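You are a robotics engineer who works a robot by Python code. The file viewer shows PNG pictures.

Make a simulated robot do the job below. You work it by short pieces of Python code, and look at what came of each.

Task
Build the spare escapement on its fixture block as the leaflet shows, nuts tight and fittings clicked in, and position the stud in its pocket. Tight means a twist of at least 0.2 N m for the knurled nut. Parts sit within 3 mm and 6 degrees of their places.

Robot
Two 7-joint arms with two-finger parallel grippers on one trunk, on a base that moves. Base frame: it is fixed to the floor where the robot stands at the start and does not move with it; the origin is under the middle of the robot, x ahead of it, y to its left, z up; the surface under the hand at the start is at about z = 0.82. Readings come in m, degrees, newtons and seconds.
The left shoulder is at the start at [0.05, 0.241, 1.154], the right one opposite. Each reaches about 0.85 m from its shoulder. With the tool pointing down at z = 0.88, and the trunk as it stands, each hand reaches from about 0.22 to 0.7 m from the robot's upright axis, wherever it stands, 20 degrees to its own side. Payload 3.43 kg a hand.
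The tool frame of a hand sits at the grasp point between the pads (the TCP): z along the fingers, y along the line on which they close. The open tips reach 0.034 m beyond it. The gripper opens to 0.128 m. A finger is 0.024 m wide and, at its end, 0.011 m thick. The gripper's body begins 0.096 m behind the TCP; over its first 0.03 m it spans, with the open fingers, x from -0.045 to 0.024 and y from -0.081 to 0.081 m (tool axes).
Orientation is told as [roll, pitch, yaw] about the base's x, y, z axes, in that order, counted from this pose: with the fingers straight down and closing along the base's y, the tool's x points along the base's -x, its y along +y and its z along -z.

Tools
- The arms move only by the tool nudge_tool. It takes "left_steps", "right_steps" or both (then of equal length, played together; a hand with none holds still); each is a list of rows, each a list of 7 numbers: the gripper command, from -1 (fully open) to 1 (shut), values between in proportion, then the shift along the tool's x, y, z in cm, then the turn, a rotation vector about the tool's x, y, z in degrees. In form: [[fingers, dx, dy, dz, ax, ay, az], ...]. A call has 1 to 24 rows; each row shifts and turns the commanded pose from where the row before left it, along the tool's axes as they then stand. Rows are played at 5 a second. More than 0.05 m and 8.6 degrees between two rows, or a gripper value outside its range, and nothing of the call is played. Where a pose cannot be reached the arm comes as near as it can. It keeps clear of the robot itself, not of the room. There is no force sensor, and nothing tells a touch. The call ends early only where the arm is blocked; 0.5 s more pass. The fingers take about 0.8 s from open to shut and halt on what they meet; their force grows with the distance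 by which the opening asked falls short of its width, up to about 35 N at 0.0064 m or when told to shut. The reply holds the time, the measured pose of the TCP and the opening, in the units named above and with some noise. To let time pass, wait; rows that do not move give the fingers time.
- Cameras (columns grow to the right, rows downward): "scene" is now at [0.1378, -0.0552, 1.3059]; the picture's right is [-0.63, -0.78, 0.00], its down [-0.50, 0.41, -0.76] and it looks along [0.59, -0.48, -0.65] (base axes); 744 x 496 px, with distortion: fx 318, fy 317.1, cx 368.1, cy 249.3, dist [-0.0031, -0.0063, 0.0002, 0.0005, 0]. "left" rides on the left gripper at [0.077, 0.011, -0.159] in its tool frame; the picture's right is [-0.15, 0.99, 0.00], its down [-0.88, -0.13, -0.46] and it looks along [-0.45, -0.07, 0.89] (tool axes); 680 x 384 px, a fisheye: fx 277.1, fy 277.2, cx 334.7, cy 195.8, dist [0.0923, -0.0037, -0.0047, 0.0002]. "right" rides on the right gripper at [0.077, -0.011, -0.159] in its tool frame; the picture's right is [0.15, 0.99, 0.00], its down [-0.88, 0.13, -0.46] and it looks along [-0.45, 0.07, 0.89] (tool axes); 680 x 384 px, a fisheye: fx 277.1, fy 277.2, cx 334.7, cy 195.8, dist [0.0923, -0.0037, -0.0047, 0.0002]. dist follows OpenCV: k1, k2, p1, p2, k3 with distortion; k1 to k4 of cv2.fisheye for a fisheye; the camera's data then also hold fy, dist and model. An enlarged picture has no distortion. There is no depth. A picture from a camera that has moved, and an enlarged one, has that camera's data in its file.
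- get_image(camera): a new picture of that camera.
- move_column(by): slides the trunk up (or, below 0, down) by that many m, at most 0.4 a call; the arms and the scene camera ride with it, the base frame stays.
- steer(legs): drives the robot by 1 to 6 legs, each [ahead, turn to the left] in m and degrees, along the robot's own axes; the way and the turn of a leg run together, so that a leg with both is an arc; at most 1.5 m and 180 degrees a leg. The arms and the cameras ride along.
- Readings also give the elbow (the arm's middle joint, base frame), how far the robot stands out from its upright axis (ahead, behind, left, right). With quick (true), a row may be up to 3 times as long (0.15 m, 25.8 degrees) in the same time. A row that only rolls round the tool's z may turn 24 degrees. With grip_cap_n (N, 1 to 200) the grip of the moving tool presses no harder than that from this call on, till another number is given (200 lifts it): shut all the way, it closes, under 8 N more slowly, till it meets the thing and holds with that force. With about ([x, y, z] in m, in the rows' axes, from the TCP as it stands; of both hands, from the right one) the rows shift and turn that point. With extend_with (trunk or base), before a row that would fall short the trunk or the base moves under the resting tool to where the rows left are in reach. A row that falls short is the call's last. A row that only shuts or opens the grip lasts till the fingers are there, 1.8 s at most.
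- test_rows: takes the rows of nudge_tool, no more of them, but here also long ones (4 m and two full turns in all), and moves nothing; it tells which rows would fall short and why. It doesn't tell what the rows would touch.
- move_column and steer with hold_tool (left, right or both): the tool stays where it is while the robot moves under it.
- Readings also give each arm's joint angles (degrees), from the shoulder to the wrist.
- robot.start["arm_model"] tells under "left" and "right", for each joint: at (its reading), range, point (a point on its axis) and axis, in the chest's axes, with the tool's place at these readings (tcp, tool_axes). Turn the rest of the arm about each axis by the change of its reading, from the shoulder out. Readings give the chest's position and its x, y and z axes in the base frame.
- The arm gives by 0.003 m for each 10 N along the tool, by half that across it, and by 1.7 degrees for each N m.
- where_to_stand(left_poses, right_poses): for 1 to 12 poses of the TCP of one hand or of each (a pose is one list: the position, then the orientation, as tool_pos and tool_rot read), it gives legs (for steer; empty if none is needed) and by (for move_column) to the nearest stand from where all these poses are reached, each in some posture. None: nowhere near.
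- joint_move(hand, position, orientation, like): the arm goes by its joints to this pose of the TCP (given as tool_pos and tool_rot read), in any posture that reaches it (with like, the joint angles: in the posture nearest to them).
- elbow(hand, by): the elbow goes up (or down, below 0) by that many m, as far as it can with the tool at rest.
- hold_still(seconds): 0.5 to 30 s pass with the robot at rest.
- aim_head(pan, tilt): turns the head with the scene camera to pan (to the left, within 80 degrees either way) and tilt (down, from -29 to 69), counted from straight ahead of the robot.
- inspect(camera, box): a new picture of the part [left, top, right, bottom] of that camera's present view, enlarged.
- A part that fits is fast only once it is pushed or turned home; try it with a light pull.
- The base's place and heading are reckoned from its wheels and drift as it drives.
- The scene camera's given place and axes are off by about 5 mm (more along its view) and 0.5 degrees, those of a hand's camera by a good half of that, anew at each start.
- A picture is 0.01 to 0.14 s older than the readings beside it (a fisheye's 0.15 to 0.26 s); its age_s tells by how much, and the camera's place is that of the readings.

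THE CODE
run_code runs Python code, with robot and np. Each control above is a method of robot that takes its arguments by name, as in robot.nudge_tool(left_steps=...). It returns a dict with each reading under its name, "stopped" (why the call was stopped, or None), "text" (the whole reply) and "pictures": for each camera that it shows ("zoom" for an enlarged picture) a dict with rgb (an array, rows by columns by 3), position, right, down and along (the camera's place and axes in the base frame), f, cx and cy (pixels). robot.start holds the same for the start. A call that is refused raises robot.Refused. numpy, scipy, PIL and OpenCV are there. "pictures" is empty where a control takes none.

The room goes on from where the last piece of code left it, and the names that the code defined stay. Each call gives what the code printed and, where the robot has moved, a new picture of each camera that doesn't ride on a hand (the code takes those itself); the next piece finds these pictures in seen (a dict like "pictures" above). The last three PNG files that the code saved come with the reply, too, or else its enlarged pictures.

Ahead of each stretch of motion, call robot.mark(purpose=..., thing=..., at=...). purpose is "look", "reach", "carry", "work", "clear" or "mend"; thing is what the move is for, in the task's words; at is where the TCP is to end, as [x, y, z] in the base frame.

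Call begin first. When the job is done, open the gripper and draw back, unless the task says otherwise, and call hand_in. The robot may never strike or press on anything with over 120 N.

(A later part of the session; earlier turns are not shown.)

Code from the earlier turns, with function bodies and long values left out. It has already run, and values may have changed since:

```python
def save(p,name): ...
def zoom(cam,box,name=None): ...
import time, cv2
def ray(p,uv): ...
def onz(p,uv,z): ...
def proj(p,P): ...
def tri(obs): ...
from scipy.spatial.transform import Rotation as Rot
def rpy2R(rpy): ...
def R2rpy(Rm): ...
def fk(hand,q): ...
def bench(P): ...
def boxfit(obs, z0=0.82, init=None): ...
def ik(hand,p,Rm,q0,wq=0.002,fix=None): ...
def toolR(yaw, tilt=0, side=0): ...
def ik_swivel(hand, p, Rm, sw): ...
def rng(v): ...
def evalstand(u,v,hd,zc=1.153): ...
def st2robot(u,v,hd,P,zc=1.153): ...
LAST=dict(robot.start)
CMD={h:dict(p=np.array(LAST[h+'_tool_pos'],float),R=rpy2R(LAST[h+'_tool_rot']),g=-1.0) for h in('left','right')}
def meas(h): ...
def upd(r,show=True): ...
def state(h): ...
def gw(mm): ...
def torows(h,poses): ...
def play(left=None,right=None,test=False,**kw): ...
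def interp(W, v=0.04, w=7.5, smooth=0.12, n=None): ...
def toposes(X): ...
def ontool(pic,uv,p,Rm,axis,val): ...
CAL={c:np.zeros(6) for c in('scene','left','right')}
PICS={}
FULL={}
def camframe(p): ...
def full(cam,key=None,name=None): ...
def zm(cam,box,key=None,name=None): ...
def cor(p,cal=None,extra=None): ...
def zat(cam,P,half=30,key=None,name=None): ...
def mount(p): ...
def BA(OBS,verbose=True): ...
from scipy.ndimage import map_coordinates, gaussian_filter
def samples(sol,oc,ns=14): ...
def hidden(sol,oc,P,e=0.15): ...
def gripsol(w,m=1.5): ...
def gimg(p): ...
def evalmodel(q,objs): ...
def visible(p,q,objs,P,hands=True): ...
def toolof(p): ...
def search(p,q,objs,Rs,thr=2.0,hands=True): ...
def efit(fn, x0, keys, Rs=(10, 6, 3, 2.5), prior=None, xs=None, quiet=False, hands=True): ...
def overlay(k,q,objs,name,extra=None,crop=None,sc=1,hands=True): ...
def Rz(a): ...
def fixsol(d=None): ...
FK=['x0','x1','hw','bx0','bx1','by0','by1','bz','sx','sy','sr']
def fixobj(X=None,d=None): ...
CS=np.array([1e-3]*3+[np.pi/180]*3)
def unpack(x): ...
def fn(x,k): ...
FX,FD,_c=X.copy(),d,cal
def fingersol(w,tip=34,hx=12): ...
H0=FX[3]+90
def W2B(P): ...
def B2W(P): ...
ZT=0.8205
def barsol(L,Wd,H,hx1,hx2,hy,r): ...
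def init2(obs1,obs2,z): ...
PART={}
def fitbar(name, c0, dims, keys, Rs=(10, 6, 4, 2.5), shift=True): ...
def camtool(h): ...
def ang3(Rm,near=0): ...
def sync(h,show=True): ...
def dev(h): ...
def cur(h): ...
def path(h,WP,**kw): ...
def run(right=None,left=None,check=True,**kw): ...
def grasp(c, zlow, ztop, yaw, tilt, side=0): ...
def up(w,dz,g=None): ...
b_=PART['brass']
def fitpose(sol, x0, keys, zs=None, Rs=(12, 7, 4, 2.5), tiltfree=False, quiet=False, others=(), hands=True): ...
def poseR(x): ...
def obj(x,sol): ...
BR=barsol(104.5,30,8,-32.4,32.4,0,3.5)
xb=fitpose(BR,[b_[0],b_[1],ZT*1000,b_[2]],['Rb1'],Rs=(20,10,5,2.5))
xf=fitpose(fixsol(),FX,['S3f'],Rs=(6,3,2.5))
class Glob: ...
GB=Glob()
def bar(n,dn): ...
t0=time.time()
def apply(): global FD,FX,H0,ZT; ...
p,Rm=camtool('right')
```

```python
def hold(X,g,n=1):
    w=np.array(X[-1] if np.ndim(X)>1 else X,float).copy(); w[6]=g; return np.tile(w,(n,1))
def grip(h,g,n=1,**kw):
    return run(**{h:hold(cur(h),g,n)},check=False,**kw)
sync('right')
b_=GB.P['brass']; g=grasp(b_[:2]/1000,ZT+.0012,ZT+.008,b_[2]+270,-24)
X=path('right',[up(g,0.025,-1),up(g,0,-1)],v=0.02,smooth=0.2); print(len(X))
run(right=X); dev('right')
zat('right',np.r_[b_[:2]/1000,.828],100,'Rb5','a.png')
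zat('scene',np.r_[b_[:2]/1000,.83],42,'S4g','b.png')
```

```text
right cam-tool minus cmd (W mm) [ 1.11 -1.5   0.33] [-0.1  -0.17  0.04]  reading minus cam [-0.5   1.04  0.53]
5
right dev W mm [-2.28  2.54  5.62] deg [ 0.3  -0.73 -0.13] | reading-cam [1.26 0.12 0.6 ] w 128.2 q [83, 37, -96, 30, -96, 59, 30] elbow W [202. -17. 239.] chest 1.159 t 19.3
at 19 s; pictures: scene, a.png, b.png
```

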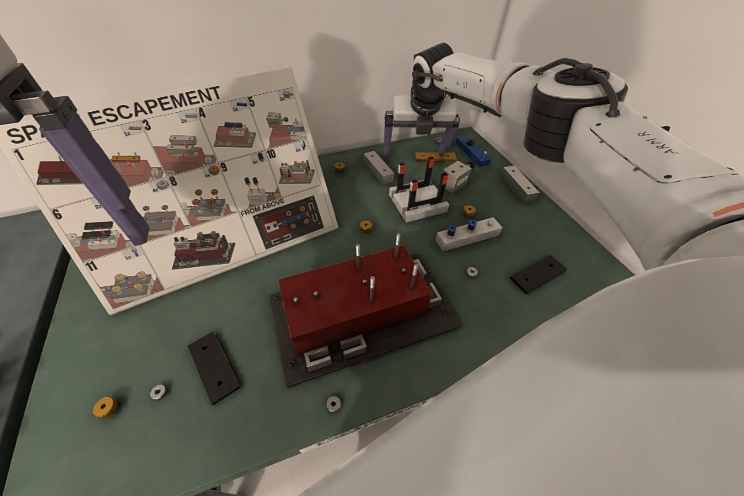

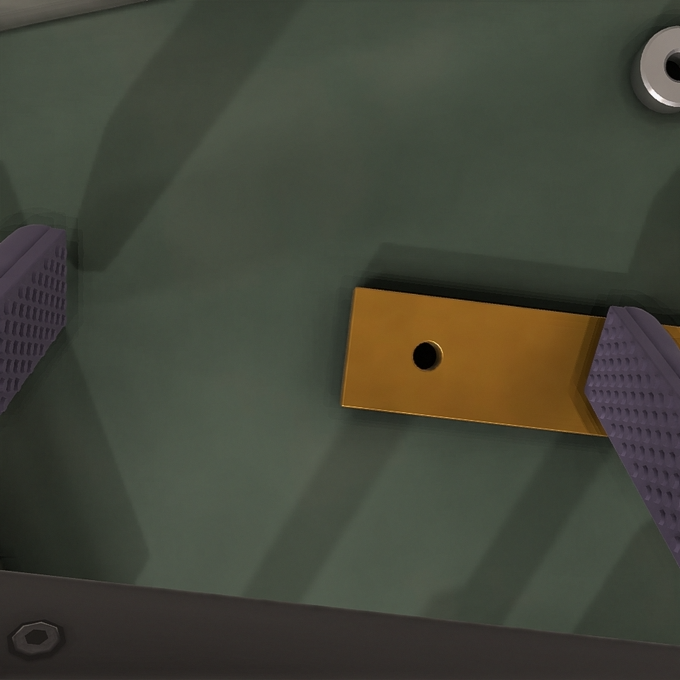

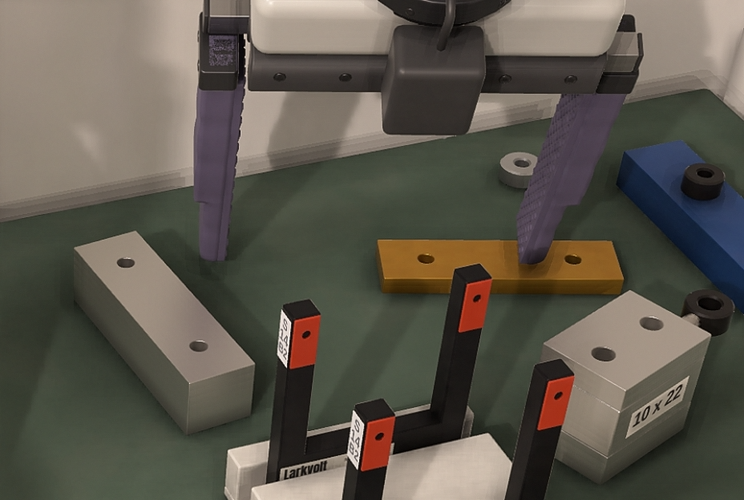

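```python
zm('right',[320,130,480,260],'Rb6','a.png')
c0=onz(cor('S4g'),[(425,259),(572,259)],ZT+.008); print(c0,np.linalg.norm(c0[0]-c0[1]))
BR=barsol(105,30,8,-32.5,32.5,0,3.5)
xb=fitpose(BR,[*(c0.mean(0)[:2]*1000),ZT*1000,-130.6],['S4g','Rb5','Rb6'],zs=0.3,Rs=(10,6,4,2.5)); print(xb,B2W(xb[:3]/1000),xb[3]-H0)
print('moved',B2W(xb[:3]/1000)-B2W(np.r_[GB.P['brass'][:2]/1000,ZT]))
overlay('S4g',cor('S4g'),[obj(xb,BR),bar('railL','railD')(GB.P)],'b.png')
print('slide corners',B2W(onz(cor('Rb2'),[(283,211),(390,188),(466,622)],ZT+.017)).round(1))
```

```text
[[ 0.7514 -0.8818  0.8273]
 [ 0.7102 -0.9322  0.8273]] 0.06511734760824374
  S4g: 102/111 edges, median |e| 1.21 px, inl 0.50
  Rb5: 61/61 edges, median |e| 0.42 px, inl 0.89
  Rb6: 71/71 edges, median |e| 0.36 px, inl 0.79
[ 731.5463 -906.8185  819.1058 -129.8026] [288.1736 357.2366 -70.1702] -109.60401695607591
moved [ 51.5477 -17.4809  -0.2313]
slide corners [[377.4 405.1 -52.9]
 [407.4 404.9 -52.9]
 [407.2 285.1 -52.9]]
at 19 s; pictures: a.png, b.png
```

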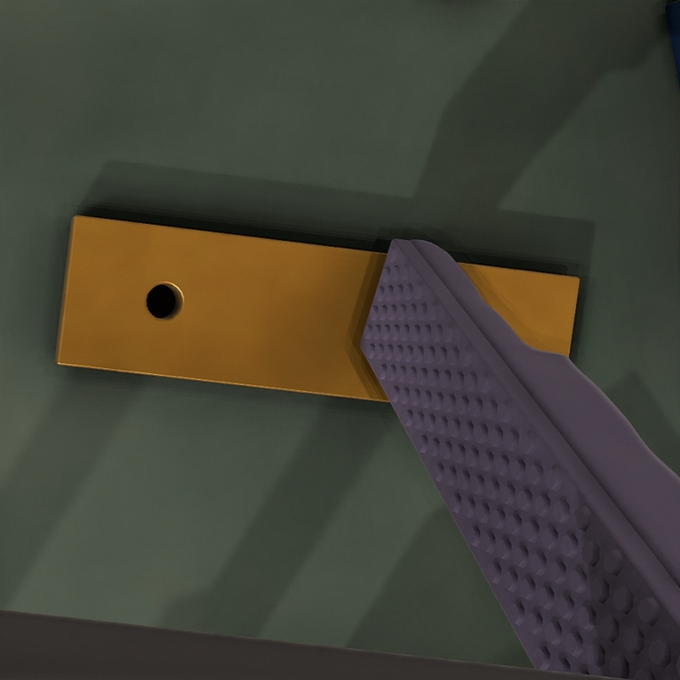

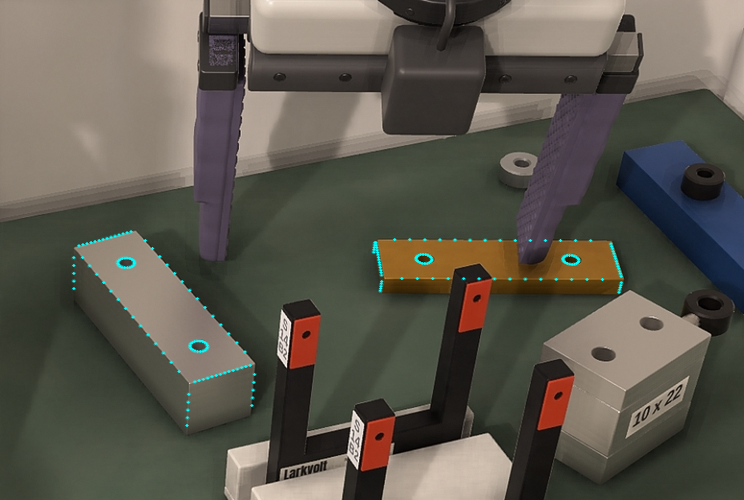

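```python
g=grasp(xb[:2]/1000,ZT+.0012,ZT+.008,xb[3]+270,-24)
robot.mark(purpose='mend',thing='brass strip, which has shifted',at=g[:3].tolist())
c=cur('right')
X=path('right',[up(c,0.028,-1),up(g,0.028,gw(122)),up(g,0.014,gw(122))],v=0.02,smooth=0.12); print(len(X))
run(right=X); dev('right')
zat('right',np.r_[xb[:2]/1000,.828],100,'Rb7')
zat('scene',np.r_[xb[:2]/1000,.83],42,'S5g')
xb2=fitpose(BR,xb,['Rb7'],Rs=(10,6,4,2.5)); print(xb2,xb2-xb)
xb3=fitpose(BR,xb,['S5g'],zs=.01,Rs=(10,6,4,2.5)); print(xb3,xb3-xb)
overlay('Rb7',cor('Rb7'),[obj(xb2,BR)],'a.png')
```

```text
7
right dev W mm [-2.26  2.49 -1.95] deg [ 0.01 -0.02  0.01] | reading-cam [-0.88 -0.75  0.77] w 121.9 q [84, 46, -95, 36, -95, 59, 25] elbow W [242. -36. 241.] chest 1.157 t 21.4
  Rb7: 28/100 edges, median |e| 0.03 px, inl 1.00
[ 733.3461 -904.7559  819.8863 -130.3962] [ 1.7999  2.0626  0.7805 -0.5936]
  S5g: 46/111 edges, median |e| 0.38 px, inl 0.80
[ 729.4343 -910.119   819.1058 -130.5208] [-2.112  -3.3005  0.     -0.7181]
at 21 s; pictures: scene, a.png
```

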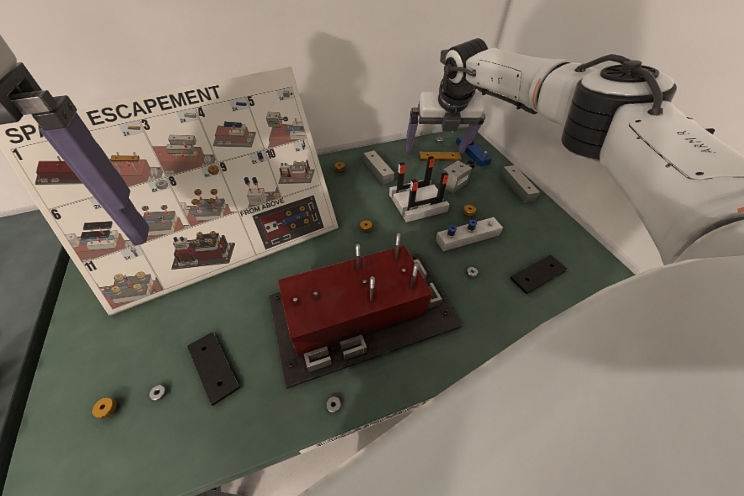

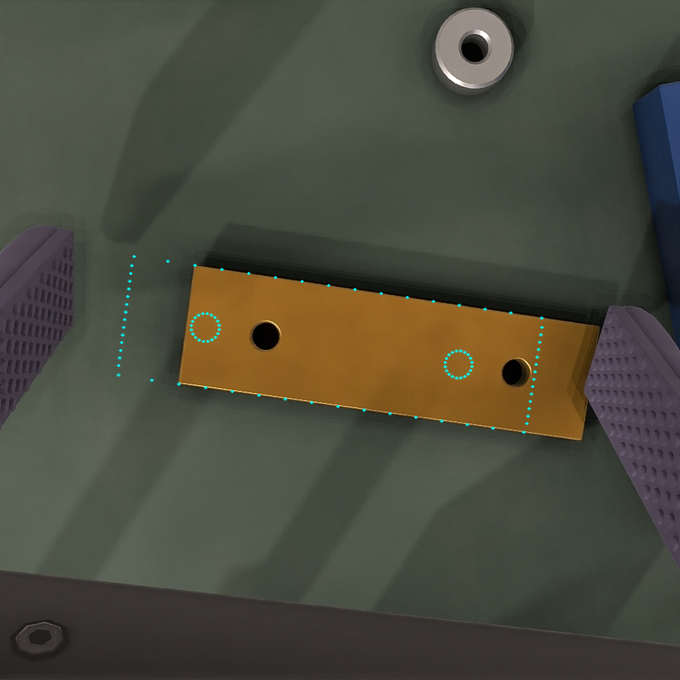

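```python
dev('right')
upd(robot.hold_still(seconds=0.8)); dev('right')
zat('right',np.r_[xb[:2]/1000,.828],100,'Rb8')
zat('scene',np.r_[xb[:2]/1000,.83],42,'S6g')
c0=onz(cor('Rb7'),[(265,335),(516,372)],ZT+.008)
x0=[*(c0.mean(0)[:2]*1000),ZT*1000,-130.4]
print(fitpose(BR,x0,['Rb7'],Rs=(10,6,4,2.5)))
xb2=fitpose(BR,x0,['Rb8'],Rs=(10,6,4,2.5)); print(xb2,B2W(xb2[:3]/1000))
xb3=fitpose(BR,x0,['S6g'],zs=.01,Rs=(10,6,4,2.5)); print(xb3)
overlay('Rb8',cor('Rb8'),[obj(xb2,BR)],'a.png')
```

```text
right dev W mm [-2.26  2.49 -1.95] deg [ 0.01 -0.02  0.01] | reading-cam [-0.88 -0.75  0.77] w 121.9 q [84, 46, -95, 36, -95, 59, 25] elbow W [242. -36. 241.] chest 1.157 t 21.4
right dev W mm [-2.13  2.45 -1.85] deg [ 0.01 -0.02 -0.01] | reading-cam [-0.79 -0.73  0.77] w 121.9 q [84, 46, -95, 36, -95, 59, 25] elbow W [242. -36. 241.] chest 1.157 t 22.2
  Rb7: 85/85 edges, median |e| 0.13 px, inl 0.98
[ 723.5003 -916.3321  819.7238 -130.4263]
  Rb8: 85/85 edges, median |e| 0.13 px, inl 0.99
[ 723.3772 -916.509   819.8019 -130.4533] [300.0887 352.9158 -69.4741]
  S6g: 103/111 edges, median |e| 0.13 px, inl 0.99
[ 723.5038 -916.5061  819.3371 -130.4434]
at 22 s; pictures: scene, a.png
```

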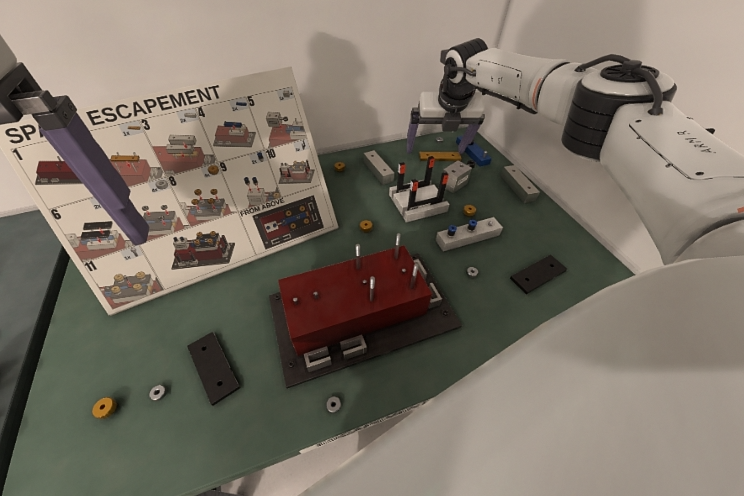

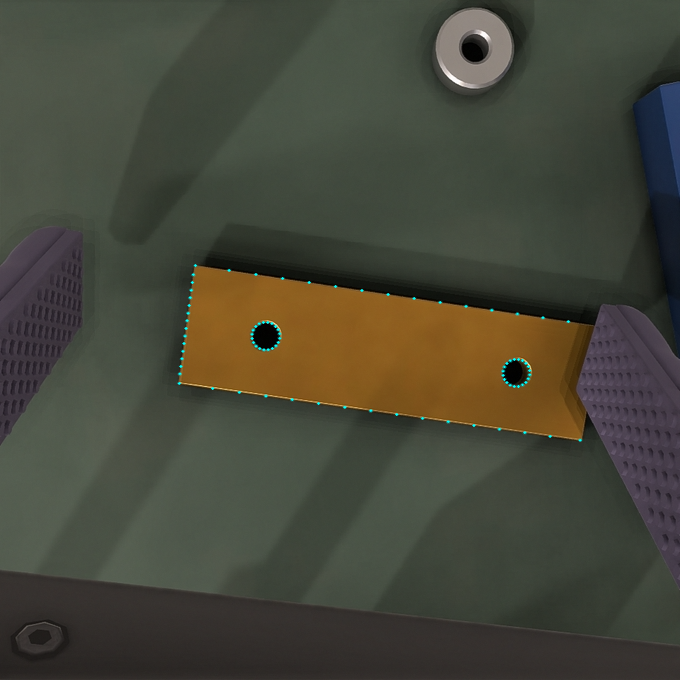

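```python
TRUE_OFF=[]
sync('right')
xb=xb2.copy(); g=grasp(xb[:2]/1000,ZT+.0015,ZT+.008,xb[3]+270,-24)
robot.mark(purpose='reach',thing='brass strip',at=g[:3].tolist())
X=path('right',[up(g,0.014,gw(118)),up(g,0,gw(118))],v=0.01,smooth=0.08); print(len(X),(X[:,:3]-g[:3]).round(4))
run(right=X); dev('right')
zat('right',np.r_[xb[:2]/1000,.828],100,'Rb9')
xb2=fitpose(BR,xb,['Rb9'],Rs=(10,6,4,2.5)); print(xb2-xb)
overlay('Rb9',cor('Rb9'),[obj(xb2,BR)],'a.png')
```

```text
right cam-tool minus cmd (W mm) [-2.13  2.45 -1.85] [ 0.01 -0.02 -0.01]  reading minus cam [-0.79 -0.73  0.77]
4 [[ 0.0072  0.0071  0.0126]
 [ 0.001   0.001   0.0132]
 [-0.      0.      0.0054]
 [-0.      0.     -0.    ]]
right dev W mm [-1.35  0.94  0.72] deg [0.13 0.03 0.17] | reading-cam [-0.27 -0.91 -1.5 ] w 117.9 q [82, 47, -95, 36, -94, 57, 25] elbow W [250. -38. 233.] chest 1.157 t 23.3
  Rb9: 94/100 edges, median |e| 0.12 px, inl 0.97
[ 1.2044  0.395  -1.3939  0.0594]
at 23 s; pictures: scene, a.png
```

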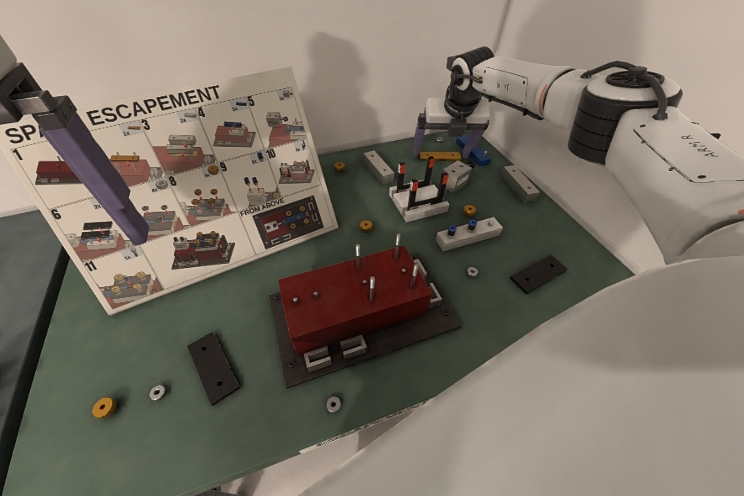

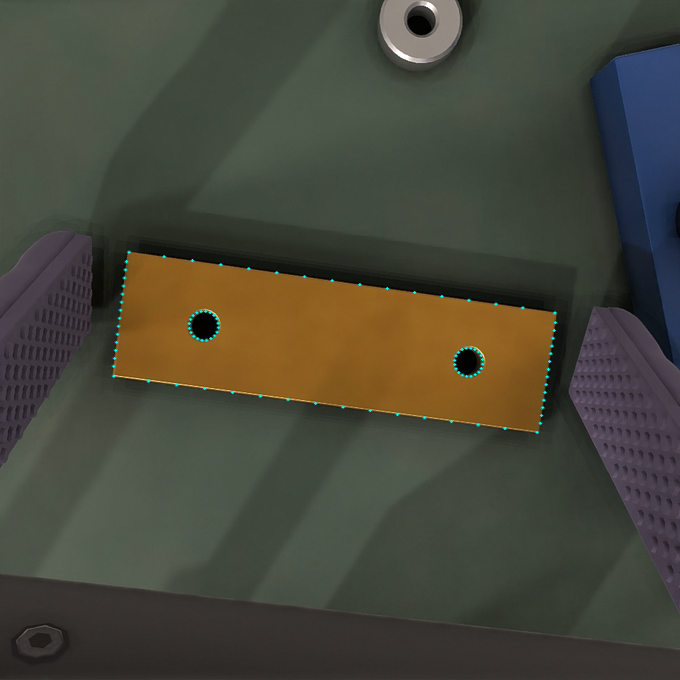

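```python
full('right'); print(FULL['right']['age_s'],FULL['right']['position'],PICS['Rb9']['position'])
zat('right',np.r_[xb[:2]/1000,.828],100,'Rb10')
print(fitpose(BR,xb,['Rb10'],Rs=(10,6,4,2.5))-xb)
grip('right',gw(95),2); dev('right')
zat('right',np.r_[xb[:2]/1000,.828],100,'Rb11')
xb4=fitpose(BR,xb,['Rb11'],Rs=(10,6,4,2.5)); print(xb4-xb)
zat('scene',np.r_[xb[:2]/1000,.83],42,'S7g')
print(fitpose(BR,xb,['S7g'],zs=.01,Rs=(10,6,4,2.5))-xb)
overlay('Rb11',cor('Rb11'),[obj(xb4,BR)],'a.png')
p,Rm=camtool('right'); overlay('S7g',cor('S7g'),[(Rm,p,fingersol(LAST['right_grip_width']))],'b.png',hands=False)
```

```text
0.22 [ 0.7306 -0.9064  1.0341] [ 0.7306 -0.9064  1.0341]
  Rb10: 94/100 edges, median |e| 0.12 px, inl 0.95
[ 1.2047  0.3945 -1.3942  0.0609]
right dev W mm [-1.54  0.89  0.72] deg [0.13 0.03 0.18] | reading-cam [-0.21 -0.81 -1.4 ] w 104.3 q [82, 47, -95, 36, -94, 57, 25] elbow W [250. -38. 233.] chest 1.157 t 24.3
  Rb11: 67/72 edges, median |e| 0.07 px, inl 0.91
[1.2355 0.7073 0.8055 0.0586]
  S7g: 107/111 edges, median |e| 0.33 px, inl 0.93
[-0.0735  0.5605 -0.0002  0.0631]
at 24 s; pictures: scene, a.png, b.png
```

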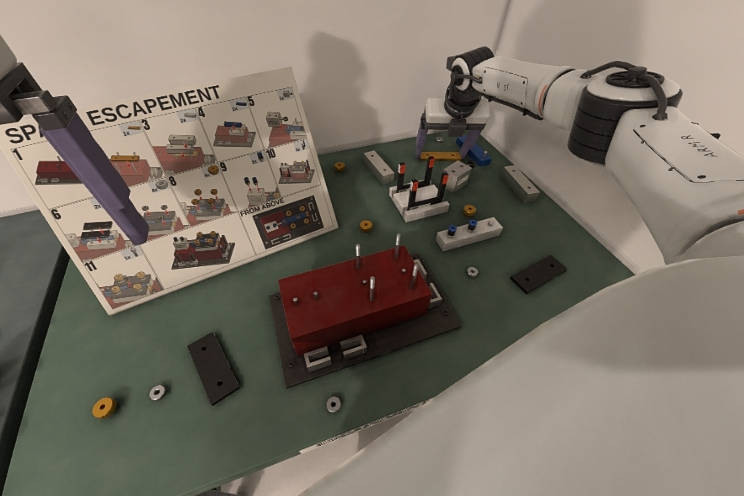

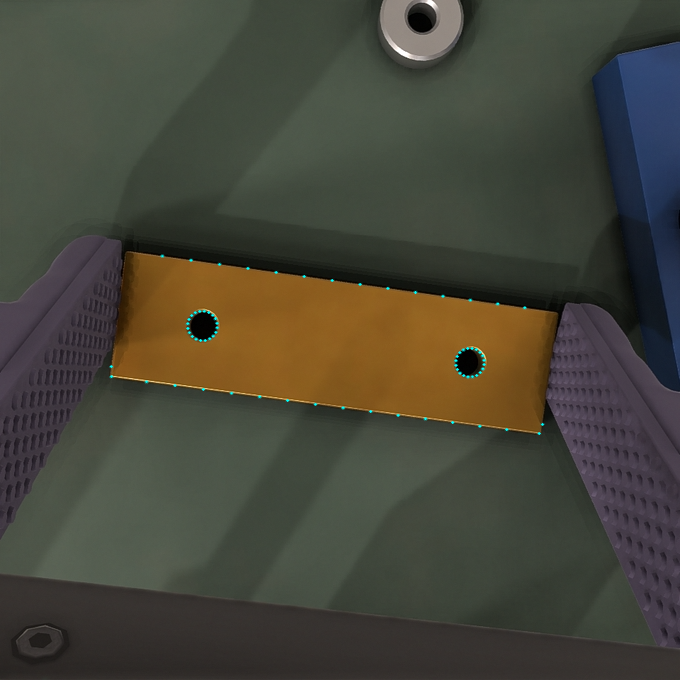

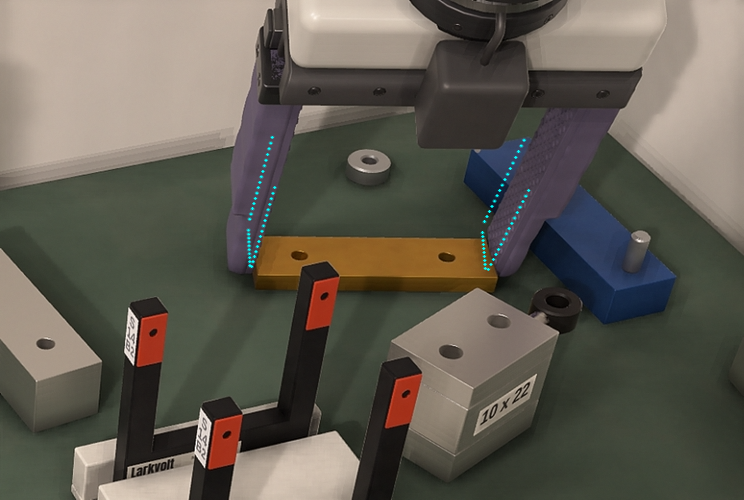

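```python
def T_(Rm,t): M=np.eye(4); M[:3,:3]=Rm; M[:3,3]=t; return M
def Tx(x): return T_(poseR(x),np.array(x[:3])/1000)
def Ttool(k): t,Rm=toolof(PICS[k] if isinstance(k,str) else k); return T_(Rm,t)
def TW(P,yaw=0): return T_(Rz(FX[3]+yaw),W2B(P))
def wp(T,near,g): return np.r_[T[:3,3],ang3(T[:3,:3],near),g]
inv=np.linalg.inv
def showT(T): return np.r_[T[:3,3]*1000,Rot.from_matrix(T[:3,:3]).as_rotvec(degrees=True)].round(2)
HP=inv(Ttool('Rb11'))@Tx(xb4); print('in hand',showT(HP))
G_=CMD['right']['g']; c=cur('right')
tg=wp(TW([0,0,16],180)@inv(HP),340,G_); print(tg,c)
zc=1.015
X=path('right',[up(c,0.05,G_),np.r_[c[:2]*.85+tg[:2]*.15,zc,c[3]+25,c[4:]],np.r_[tg[:2],zc,tg[3:]],tg],v=0.04,w=8.2); X=np.vstack([X,hold(X,G_,1)]); print(len(X))
robot.mark(purpose='carry',thing='brass strip',at=tg[:3].tolist())
run(right=X); dev('right')
full('right',name='a.png')
```

```text
in hand [ -8.72   0.48  36.52 113.83 114.04  24.23]
[  0.5022  -0.5158   0.9422 339.8861 -24.1145  -0.0844  -0.4821] [  0.7182  -0.9121   0.8568 139.5467 -24.       0.      -0.4821]
30
right dev W mm [ 1.34 -3.84  0.39] deg [-0.01  0.3  -0.13] | reading-cam [-2.23  1.    0.34] w 104.3 q [90, 50, -90, 102, -68, 100, -113] elbow W [261. -47. 267.] chest 1.155 t 30.9
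at 31 s; pictures: scene, a.png
```

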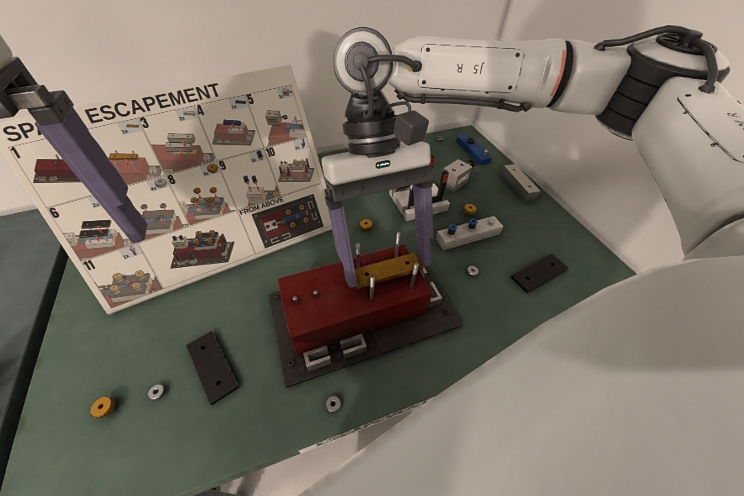

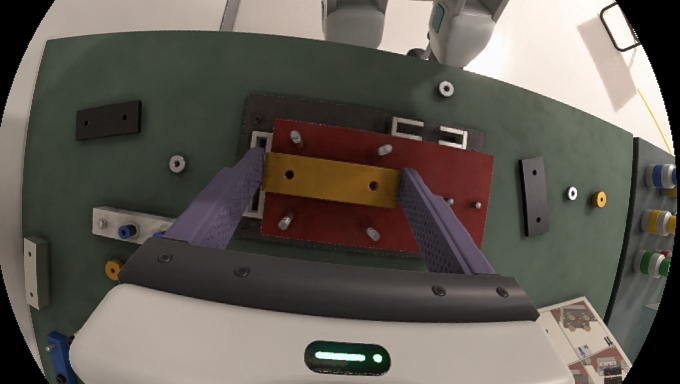

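```python
def Td(d): return T_(Rot.from_rotvec(d[3:6],degrees=True).as_matrix(),np.array(d[:3])/1000)
def To(T,sol): return (T[:3,:3],T[:3,3],sol)
PLACED=[]   # (T in W frame, solids)
def TF(): return T_(Rz(FX[3]),FX[:3]/1000)
def hide_only(sol): return [s[:7]+('',) if s[0]=='box' else s[:6]+('',) for s in sol if s[0] in('box','cyl')]
def fixobjs(T,edges=False): return [To(T,fixsol())]+[To(T@Tp,s if edges else hide_only(s)) for Tp,s in PLACED]
def coarse(k,objs_fn,span,step):
    # best 2D shift (mm, camera right/down) of the model by edge strength
    p=PICS[k]; q=cor(k); objs=objs_fn; P,T=evalmodel(q,objs); vis=visible(p,q,objs,P); P,T=P[vis],T[vis]
    G2=gaussian_filter(gimg(p),(1,1,0)); gy,gx=np.gradient(G2,axis=(0,1)); uv=proj(q,P); tt=proj(q,P+T*1e-4)-uv; tt/=np.linalg.norm(tt,axis=1,keepdims=True)+1e-9
    H,Wd=G2.shape[:2]; best=(-1,None)
    for a_ in np.arange(-span,span+.01,step):
        for b_ in np.arange(-span,span+.01,step):
            d=(q['right']*a_+q['down']*b_)/1000; u=np.round(proj(q,P+d)).astype(int); m=(u[:,0]>=0)&(u[:,0]<Wd)&(u[:,1]>=0)&(u[:,1]<H)
            s=np.minimum(np.linalg.norm(-gx[u[m,1],u[m,0]]*tt[m,1:]+gy[u[m,1],u[m,0]]*tt[m,:1],axis=1),6).sum()
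            if s>best[0]: best=(s,d)
    return best[1]
NK=[0]
def key(s): NK[0]+=1; return '%s%d'%(s,NK[0])
def locfix(h,occl=(),edges=False,half=135,ctr=(-40,0,0),show=None):
    k=key('F'); zat(h,W2B(ctr),half,k); T0=TF()
    d=coarse(k,fixobjs(T0,edges)+[(a_,b_,hide_only(s)) for a_,b_,s in occl],3,0.5); x0=np.r_[d@Rz(FX[3])*1000,0,0,0]
    fn=lambda x,k:(cor(k),fixobjs(T0@Td(x),edges)+[(a_,b_,hide_only(s)) for a_,b_,s in occl])
    x=efit(fn,x0,[k],Rs=(6,4,2.5),prior=lambda x:x/np.array([3,3,3,.08,.08,.15]),xs=1.)
    print('  fixture seen off by',x.round(2))
    if show: overlay(k,*fn(x,k),show)
    return T0@Td(x),k
def locpart(h,sol,HP,half=85,sg=(3,3,1.5,1,1,2),show=None,Rs=(8,5,2.5),span=2,hands=True,ctr=(0,0,0)):
    k=key('P'); T0=Ttool(full(h))@HP; zat(h,(T0@np.r_[np.array(ctr)/1000,1])[:3],half,k)
    d=coarse(k,[To(T0,sol)],span,0.25); x0=np.r_[d@T0[:3,:3]*1000,0,0,0]
    fn=lambda x,k:(cor(k),[To(T0@Td(x),sol)])
    x=efit(fn,x0,[k],Rs=Rs,prior=lambda x:x/np.array(sg),xs=1.,hands=hands)
    print('  part moved in hand by',x.round(2))
    if show: overlay(k,*fn(x,k),show,hands=hands)
    return HP@Td(x),k
def truetool(h,Tf): return TF()@inv(Tf)@Ttool(FULL[h])
def inW(T):
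    M=inv(TF())@T; e_=Rot.from_matrix(M[:3,:3]).as_euler('xyz',degrees=True); return np.r_[M[:3,3]*1000,e_].round(2)
def setcmd(h,T):
    c=CMD[h]; print('  true minus cmd W',((T[:3,3]-c['p'])@Rz(FX[3])*1000).round(2),(Rot.from_matrix(T[:3,:3]@c['R'].T).as_rotvec(degrees=True)@Rz(FX[3])).round(2))
    c['p'],c['R']=T[:3,3].copy(),T[:3,:3].copy()
HP,kp=locpart('right',BR,HP,show='a.png')
Tf,kf=locfix('right',[To(Ttool(FULL['right'])@HP,BR)],show='b.png')
TT=truetool('right',Tf); print('strip in W',inW(TT@HP))
zat('scene',W2B([0,0,15]),42,'S8')
def ext(k,T0,sol,occl=(),sg=(3,3,.5,.3,.3,1),Rs=(8,5,2.5)):
    fn=lambda x,k:(cor(k),[To(T0@Td(x),sol)]+[(a_,b_,hide_only(s)) for a_,b_,s in occl])
    x=efit(fn,np.zeros(6),k if isinstance(k,list) else [k],Rs=Rs,prior=lambda x:x/np.array(sg),xs=1.); return T0@Td(x)
zat('left',W2B([0,0,15]),57,'L8')
Te=ext(['S8','L8'],TT@HP,BR,fixobjs(TF()),sg=(3,3,3,1,1,1)); print('outside view',inW(Te))
overlay('S8',cor('S8'),[To(Te,BR)]+fixobjs(TF()),'c.png')
```

```text
P1: 66/72 edges, median |e| 0.24 px, inl 0.94
  part moved in hand by [-0.04 -0.18  0.08  0.05 -0.07 -0.03]
  F2: 109/178 edges, median |e| 0.59 px, inl 0.74
  fixture seen off by [-3.59  2.65  2.19  0.06  0.03  0.15]
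strip in W [  4.74  -6.31  14.29   0.12  -0.34 179.69]
  S8: 48/106 edges, median |e| 0.42 px, inl 0.71
  L8: 23/111 edges, median |e| 1.14 px, inl 0.57
outside view [   3.07   -7.53   15.78    0.68   -1.64 -179.34]
at 31 s; pictures: a.png, b.png, c.png
```

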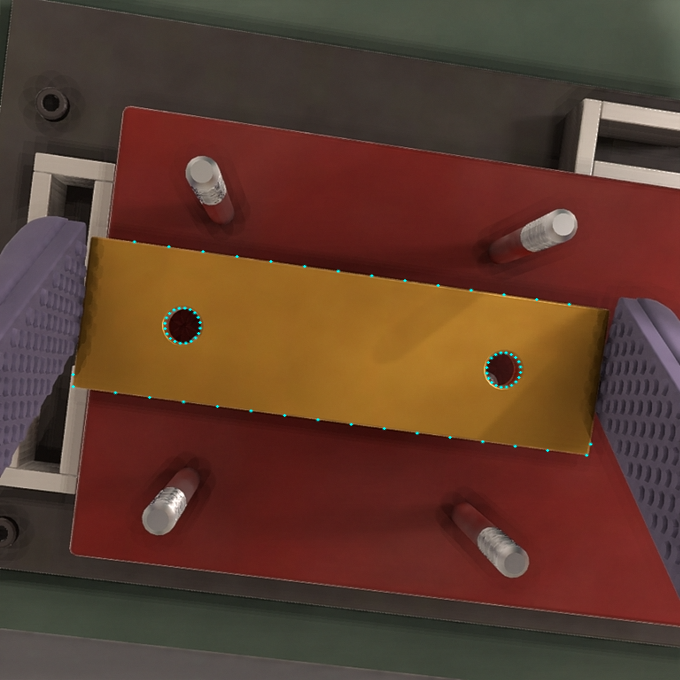

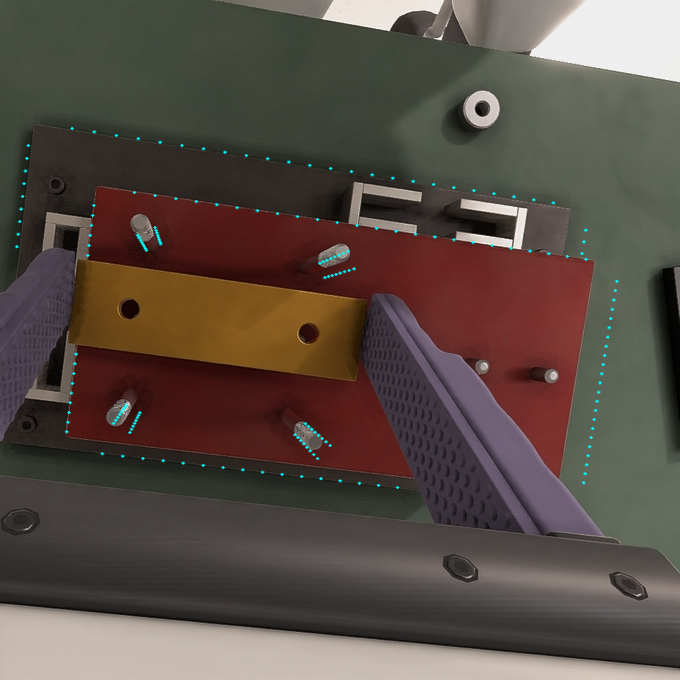

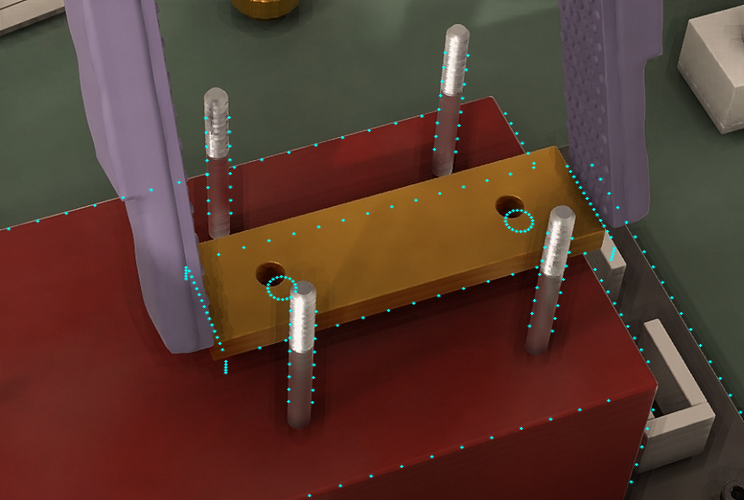

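```python
def coarse(k,objs,span,step,zspan=None,hands=True,axes=None):
    p=PICS[k]; q=cor(k); P,T=evalmodel(q,objs); vis=visible(p,q,objs,P,hands); P,T=P[vis],T[vis]
    G2=gaussian_filter(gimg(p),(0.8,0.8,0)); gy,gx=np.gradient(G2,axis=(0,1)); uv=proj(q,P); tt=proj(q,P+T*1e-4)-uv; tt/=np.linalg.norm(tt,axis=1,keepdims=True)+1e-9
    H,Wd=G2.shape[:2]; best=(-1,None); zs=span if zspan is None else zspan
    v=P.mean(0)-q['position']; v/=np.linalg.norm(v); e1=np.cross(q['down'],v); e1/=np.linalg.norm(e1); e2=np.cross(v,e1)
    if axes is not None: e1,e2,v=axes
    A=np.arange(-span,span+.01,step)
    for c_ in (np.arange(-zs,zs+.01,step*3) if zs else [0]):
        for a_ in A:
            D=(e1*a_+e2*A[:,None]+v*c_)/1000; u=np.round(proj(q,(P[None]+D[:,None]).reshape(-1,3))).astype(int).reshape(len(A),-1,2)
            m=(u[...,0]>=0)&(u[...,0]<Wd)&(u[...,1]>=0)&(u[...,1]<H); ux=np.clip(u[...,0],0,Wd-1); uy=np.clip(u[...,1],0,H-1)
            s=(np.minimum(np.linalg.norm(-gx[uy,ux]*tt[:,1:]+gy[uy,ux]*tt[:,:1],axis=-1),5)*m).sum(1); j=s.argmax()
            if s[j]>best[0]: best=(s[j],D[j])
    return best[1]
def locfix(h,occl=(),edges=False,half=135,ctr=(-40,0,0),show=None,span=6):
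    k=key('F'); zat(h,W2B(ctr),half,k); T0=TF(); oc=[(a_,b_,hide_only(s)) for a_,b_,s in occl]
    d=coarse(k,fixobjs(T0,edges)+oc,span,0.5,span+3); x0=np.r_[d@Rz(FX[3])*1000,0,0,0]
    fn=lambda x,k:(cor(k),fixobjs(T0@Td(x),edges)+oc)
    x=efit(fn,x0,[k],Rs=(5,3,2.5),prior=lambda x:x/np.array([9,9,9,.1,.1,.15]),xs=1.)
    print('  fixture seen off by',x.round(2))
    if show: overlay(k,*fn(x,k),show)
    return T0@Td(x),k
Tf,kf=locfix('right',[To(Ttool(FULL['right'])@HP,BR)],show='b.png')
TT=truetool('right',Tf); print('strip in W',inW(TT@HP))
Te=ext(['S8','L8'],TT@HP,BR,fixobjs(TF()),sg=(3,3,3,1,1,1),Rs=(14,8,5,2.5)); print('outside view',inW(Te))
overlay('S8',cor('S8'),[To(Te,BR)]+fixobjs(TF()),'c.png')
```

```text
F3: 195/197 edges, median |e| 0.38 px, inl 0.96
  fixture seen off by [ -1.12   0.04 -10.33  -0.11   0.07  -0.  ]
strip in W [  2.26  -3.76  26.8   -0.05  -0.3  179.85]
  S8: 42/109 edges, median |e| 0.62 px, inl 0.67
  L8: 72/111 edges, median |e| 0.76 px, inl 0.67
outside view [   1.43   -4.45   25.86   -0.6    -2.12 -178.94]
at 31 s; pictures: b.png, c.png
```

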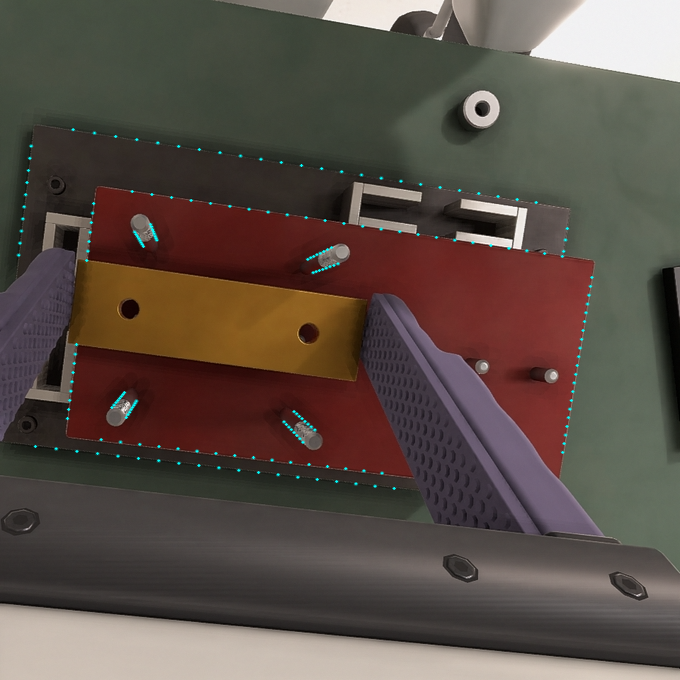

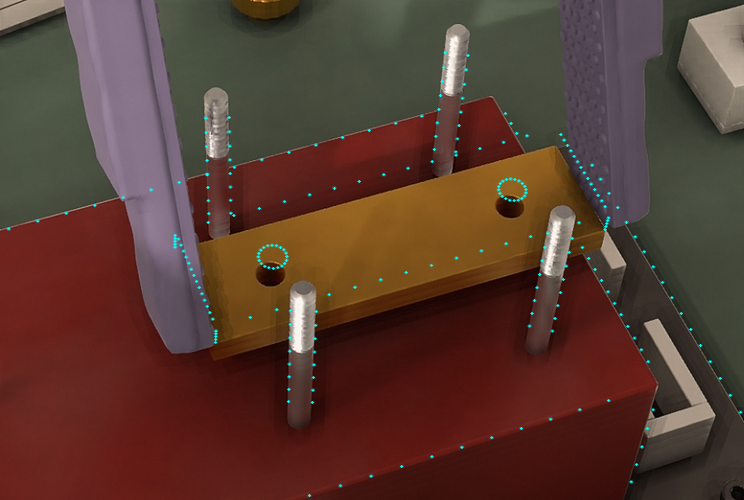

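```python
upd(robot.hold_still(seconds=0.5)); dev('right')
HP,kp=locpart('right',BR,HP)
Tf,kf=locfix('right',[To(Ttool(FULL['right'])@HP,BR)],show='b.png')
TT=truetool('right',Tf); print('strip in W',inW(TT@HP))
zat('scene',W2B([0,0,15]),42,'S8'); zat('left',W2B([0,0,15]),57,'L8'); zat('scene',W2B([-40,0,0]),75,'S8f'); zat('left',W2B([-40,0,0]),85,'L8f')
Te=ext(['S8','L8'],TT@HP,BR,fixobjs(TF()),sg=(3,3,3,1,1,1),Rs=(14,8,5,2.5)); print('outside view',inW(Te))
overlay('S8',cor('S8'),[To(Te,BR)]+fixobjs(TF()),'c.png')
overlay('L8',cor('L8'),[To(Te,BR)]+fixobjs(TF()),'a.png')
```

```text
right dev W mm [ 1.52 -3.96  0.79] deg [ 0.04  0.28 -0.16] | reading-cam [-2.19  1.09  0.34] w 104.3 q [90, 50, -90, 103, -68, 100, -113] elbow W [261. -47. 267.] chest 1.155 t 31.4
  P4: 66/72 edges, median |e| 0.17 px, inl 0.95
  part moved in hand by [0.05 0.04 0.01 0.18 0.03 0.02]
  F5: 197/198 edges, median |e| 0.40 px, inl 0.95
  fixture seen off by [-0.51 -0.01 -0.89 -0.19  0.01  0.03]
strip in W [  1.82  -3.84  17.75  -0.01  -0.3  179.8 ]
  S8: 95/109 edges, median |e| 0.38 px, inl 0.94
  L8: 75/111 edges, median |e| 0.69 px, inl 0.76
outside view [   1.49   -4.66   18.28   -0.18   -0.95 -179.56]
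at 31 s; pictures: scene, b.png, c.png, a.png
```

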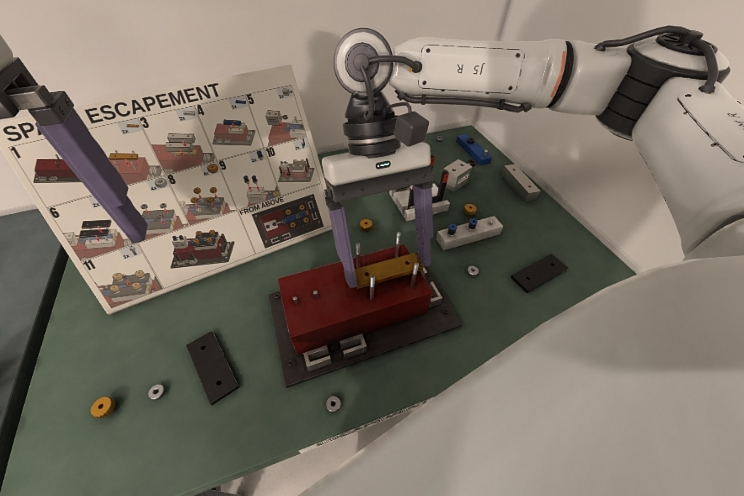

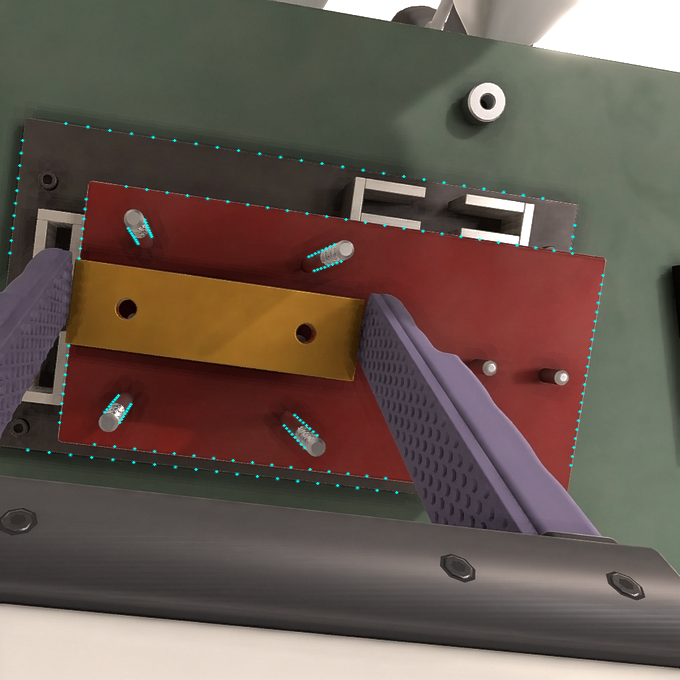

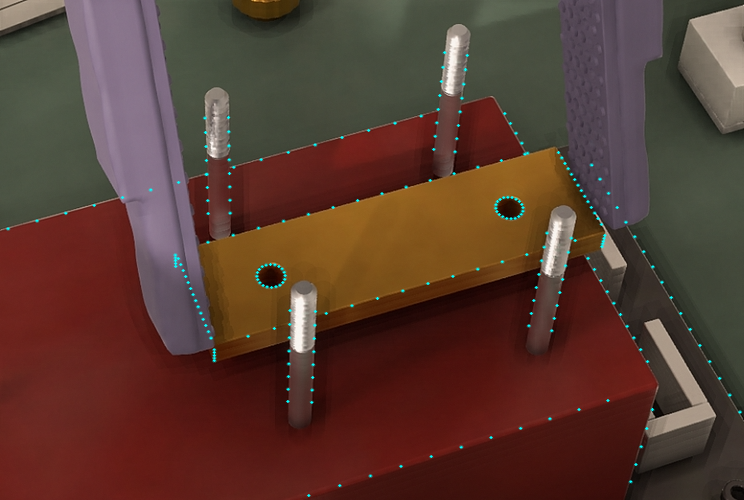

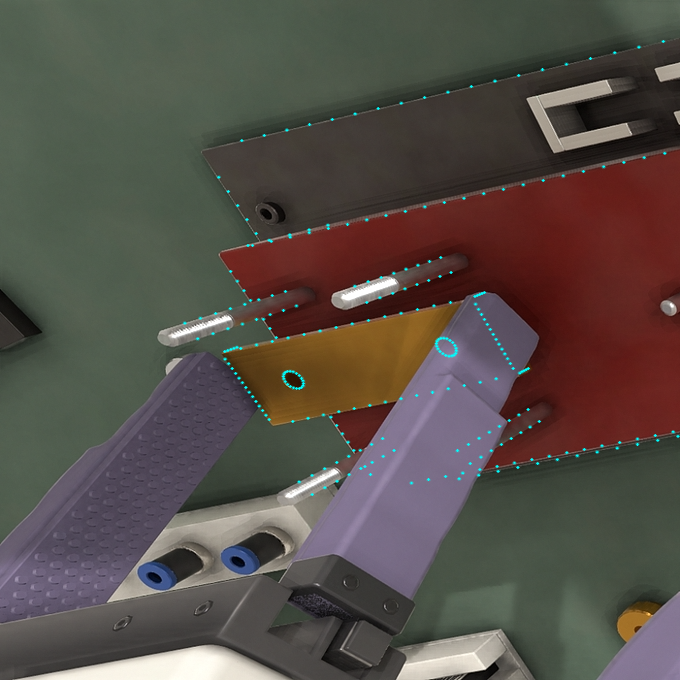

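```python
def visible(p,q,objs,P,hands=True):
    vis=np.ones(len(P),bool)
    for Rm,t,sol in objs: vis&=~hidden(sol,Rm.T@(q['position']-t)*1000,(P-t)@Rm*1000)
    if hands:
        m=1.5 if hands is True else hands; HS=[]
        if 'tool' in p: HS.append((*toolof(p),p['w'],m))
        HS+=[(t,Rm,w,m+1.5) for h,(t,Rm,w) in p.get('hands',{}).items() if h!=p['cam']]
        for t,Rm,w,m_ in HS: vis&=~hidden(gripsol(w,m_),Rm.T@(q['position']-t)*1000,(P-t)@Rm*1000)
    return vis&((P-q['position'])@q['along']>0.02)
_full0=full
def handsnow(): return {h:(*meas(h),LAST[h+'_grip_width']) for h in('left','right')}
def zm(cam,box,key=None,name=None):
    if cam not in FULL or FULL[cam]['t']!=LAST['time_s']: full(cam)
    f_=FULL[cam]; H,Wd=f_['rgb'].shape[:2]
    box=[int(max(0,box[0])),int(max(0,box[1])),int(min(Wd,box[2])),int(min(H,box[3]))]
    p=dict(robot.inspect(camera=cam,box=box)['pictures']['zoom'])
    for k in('cam','F','t','tool','w'):
        if k in f_: p[k]=f_[k]
    p['hands']=handsnow()
    if key: PICS[key]=p
    if name: save(p,name)
    return p
for k in('S8','L8','S8f','L8f'): PICS[k]['hands']=handsnow()
zm('right',[235,100,420,265],'R8a'); zm('right',[370,100,510,260],'R8b')
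GB2=Glob()
GB2.add('scene',CAL['scene']/CS,[3,3,6,.35,.35,.35],0)
for h in('left','right'): GB2.add(h,CAL[h]/CS,[1.7,1.7,3,.2,.2,.2],0)
def viewnoise(G,keys):
    for k in keys:
        c=PICS[k]['cam']; n='v%s%.1f'%(c,PICS[k]['t'])
        if n not in G.P: G.add(n,np.zeros(6),[.7,.7,.7,.06,.06,.06] if c!='scene' else [.25,.25,.25,.02,.02,.02])
GB2.add('FX',FX); GB2.add('FD',[-157.1,57.5,51.5,-182.3,102.5,-89.8,72,-62,32.5,31,3],[9,9,9,9,9,9,9,9,.02,.02,1]); GB2.add('zt',819.5,1.5,820)
fx=lambda P:fixobj(P['FX'],dict(FD,**dict(zip(FK,P['FD']))))
GB2.see(['S2f','L2f','R2f','S3f','F5','S8f','L8f','S8','L8','R8a','R8b'],fx)
GB2.add('brass',GB.P['brass']); GB2.add('brass2',[723.45,-916.5,-130.44]); GB2.add('brassD',[105,30,8,32.5,3.5],[.3,.3,.1,.02,1]); GB2.add('railD',[105,30,26,32.5,3.5],[.3,.3,2,.02,1])
GB2.see(['S2a','R2b'],bar('brass','brassD')); GB2.see(['Rb8','S6g'],bar('brass2','brassD'))
GB2.add('railL',GB.P['railL']); GB2.see(['S2a','R2b','S6g'],bar('railL','railD'))
GB2.add('railR',GB.P['railR']); GB2.see(['S2b','R2b'],bar('railR','railD'))
Th=TT@HP; GB2.add('held',np.zeros(6)); GB2.see(['F5','P4','S8','L8','S8f','L8f','R8a','R8b'],lambda P:To(Th@Td(P['held']),barsol(P['brassD'][0],P['brassD'][1],8,-32.5,32.5,0,P['brassD'][4])))
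viewnoise(GB2,GB2.views)
GB2.solve(Rs=(6,4,3,2.5,2.5,2)); GB2.show()
```

```text
S2f:238/0.18 L2f:243/0.15 R2f:205/0.31 S3f:218/0.18 F5:265/0.29 S8f:271/0.24 L8f:208/0.19 S8:183/0.23 L8:148/0.16 R8a:223/0.24 R8b:125/0.28 S2a:219/0.15 R2b:327/0.14 Rb8:85/0.10 S6g:176/0.14 S2b:111/0.18 P4:67/0.10
scene [-0.18, -1.33, -1.1, 0.14, 0.41, -0.28] sd [0.81, 1.0, 0.91, 0.05, 0.07, 0.07]
left [-0.7, -0.35, 0.69, -0.36, 0.21, 0.19] sd [0.81, 0.98, 1.2, 0.07, 0.09, 0.09]
right [0.24, -0.76, -4.0, -0.25, 0.24, 0.03] sd [0.5, 0.5, 1.1, 0.06, 0.05, 0.09]
FX [496.26, -513.03, 888.81, -110.22] sd [0.48, 0.46, 1.09, 0.09]
FD [-157.07, 57.12, 51.6, -182.29, 102.8, -89.81, 72.35, -61.94, 32.5, 31.0, 2.92] sd [0.14, 0.09, 0.05, 0.18, 0.15, 0.1, 0.12, 0.19, 0.02, 0.02, 0.02]
zt [819.34] sd [1.1]
brass [765.08, -863.5, -130.59] sd [0.65, 0.61, 0.19]
brass2 [723.41, -916.04, -130.48] sd [0.69, 0.62, 0.15]
brassD [104.89, 30.03, 8.0, 32.5, 3.55] sd [0.13, 0.06, 0.1, 0.02, 0.03]
railD [104.82, 29.87, 26.04, 32.5, 3.54] sd [0.16, 0.12, 0.29, 0.02, 0.06]
railL [780.62, -751.66, -13.8] sd [0.57, 0.59, 0.14]
railR [523.28, -964.63, -25.9] sd [0.73, 0.63, 0.2]
held [0.14, -0.33, -0.84, 0.07, -0.02, 0.0] sd [0.47, 0.48, 1.09, 0.49, 0.17, 0.1]
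vscene15.1 [0.01, 0.01, -0.0, -0.0, 0.0, 0.0] sd [0.18, 0.19, 0.21, 0.02, 0.02, 0.02]
vleft15.1 [-0.09, -0.11, 0.11, -0.01, 0.01, -0.0] sd [0.53, 0.55, 0.56, 0.05, 0.05, 0.05]
vright15.1 [-0.05, -0.18, 0.03, 0.02, 0.03, -0.0] sd [0.58, 0.6, 0.47, 0.05, 0.05, 0.05]
vscene18.0 [0.01, 0.03, 0.01, -0.0, -0.0, 0.0] sd [0.18, 0.19, 0.21, 0.02, 0.02, 0.02]
vright31.4 [0.08, -0.02, -0.38, -0.04, -0.01, 0.01] sd [0.67, 0.66, 0.47, 0.05, 0.05, 0.05]
vscene31.4 [-0.01, -0.07, -0.01, 0.0, 0.0, -0.0] sd [0.18, 0.18, 0.21, 0.02, 0.02, 0.02]
vleft31.4 [-0.03, 0.05, -0.07, -0.02, 0.01, 0.02] sd [0.53, 0.54, 0.56, 0.05, 0.05, 0.05]
vright22.2 [0.01, 0.07, 0.12, -0.0, -0.0, -0.0] sd [0.6, 0.61, 0.54, 0.06, 0.06, 0.06]
vscene22.2 [-0.0, 0.02, -0.0, -0.0, 0.0, -0.0] sd [0.21, 0.21, 0.25, 0.02, 0.02, 0.02]
at 31 s; pictures: 140_zoom.png, 141_zoom.png
```

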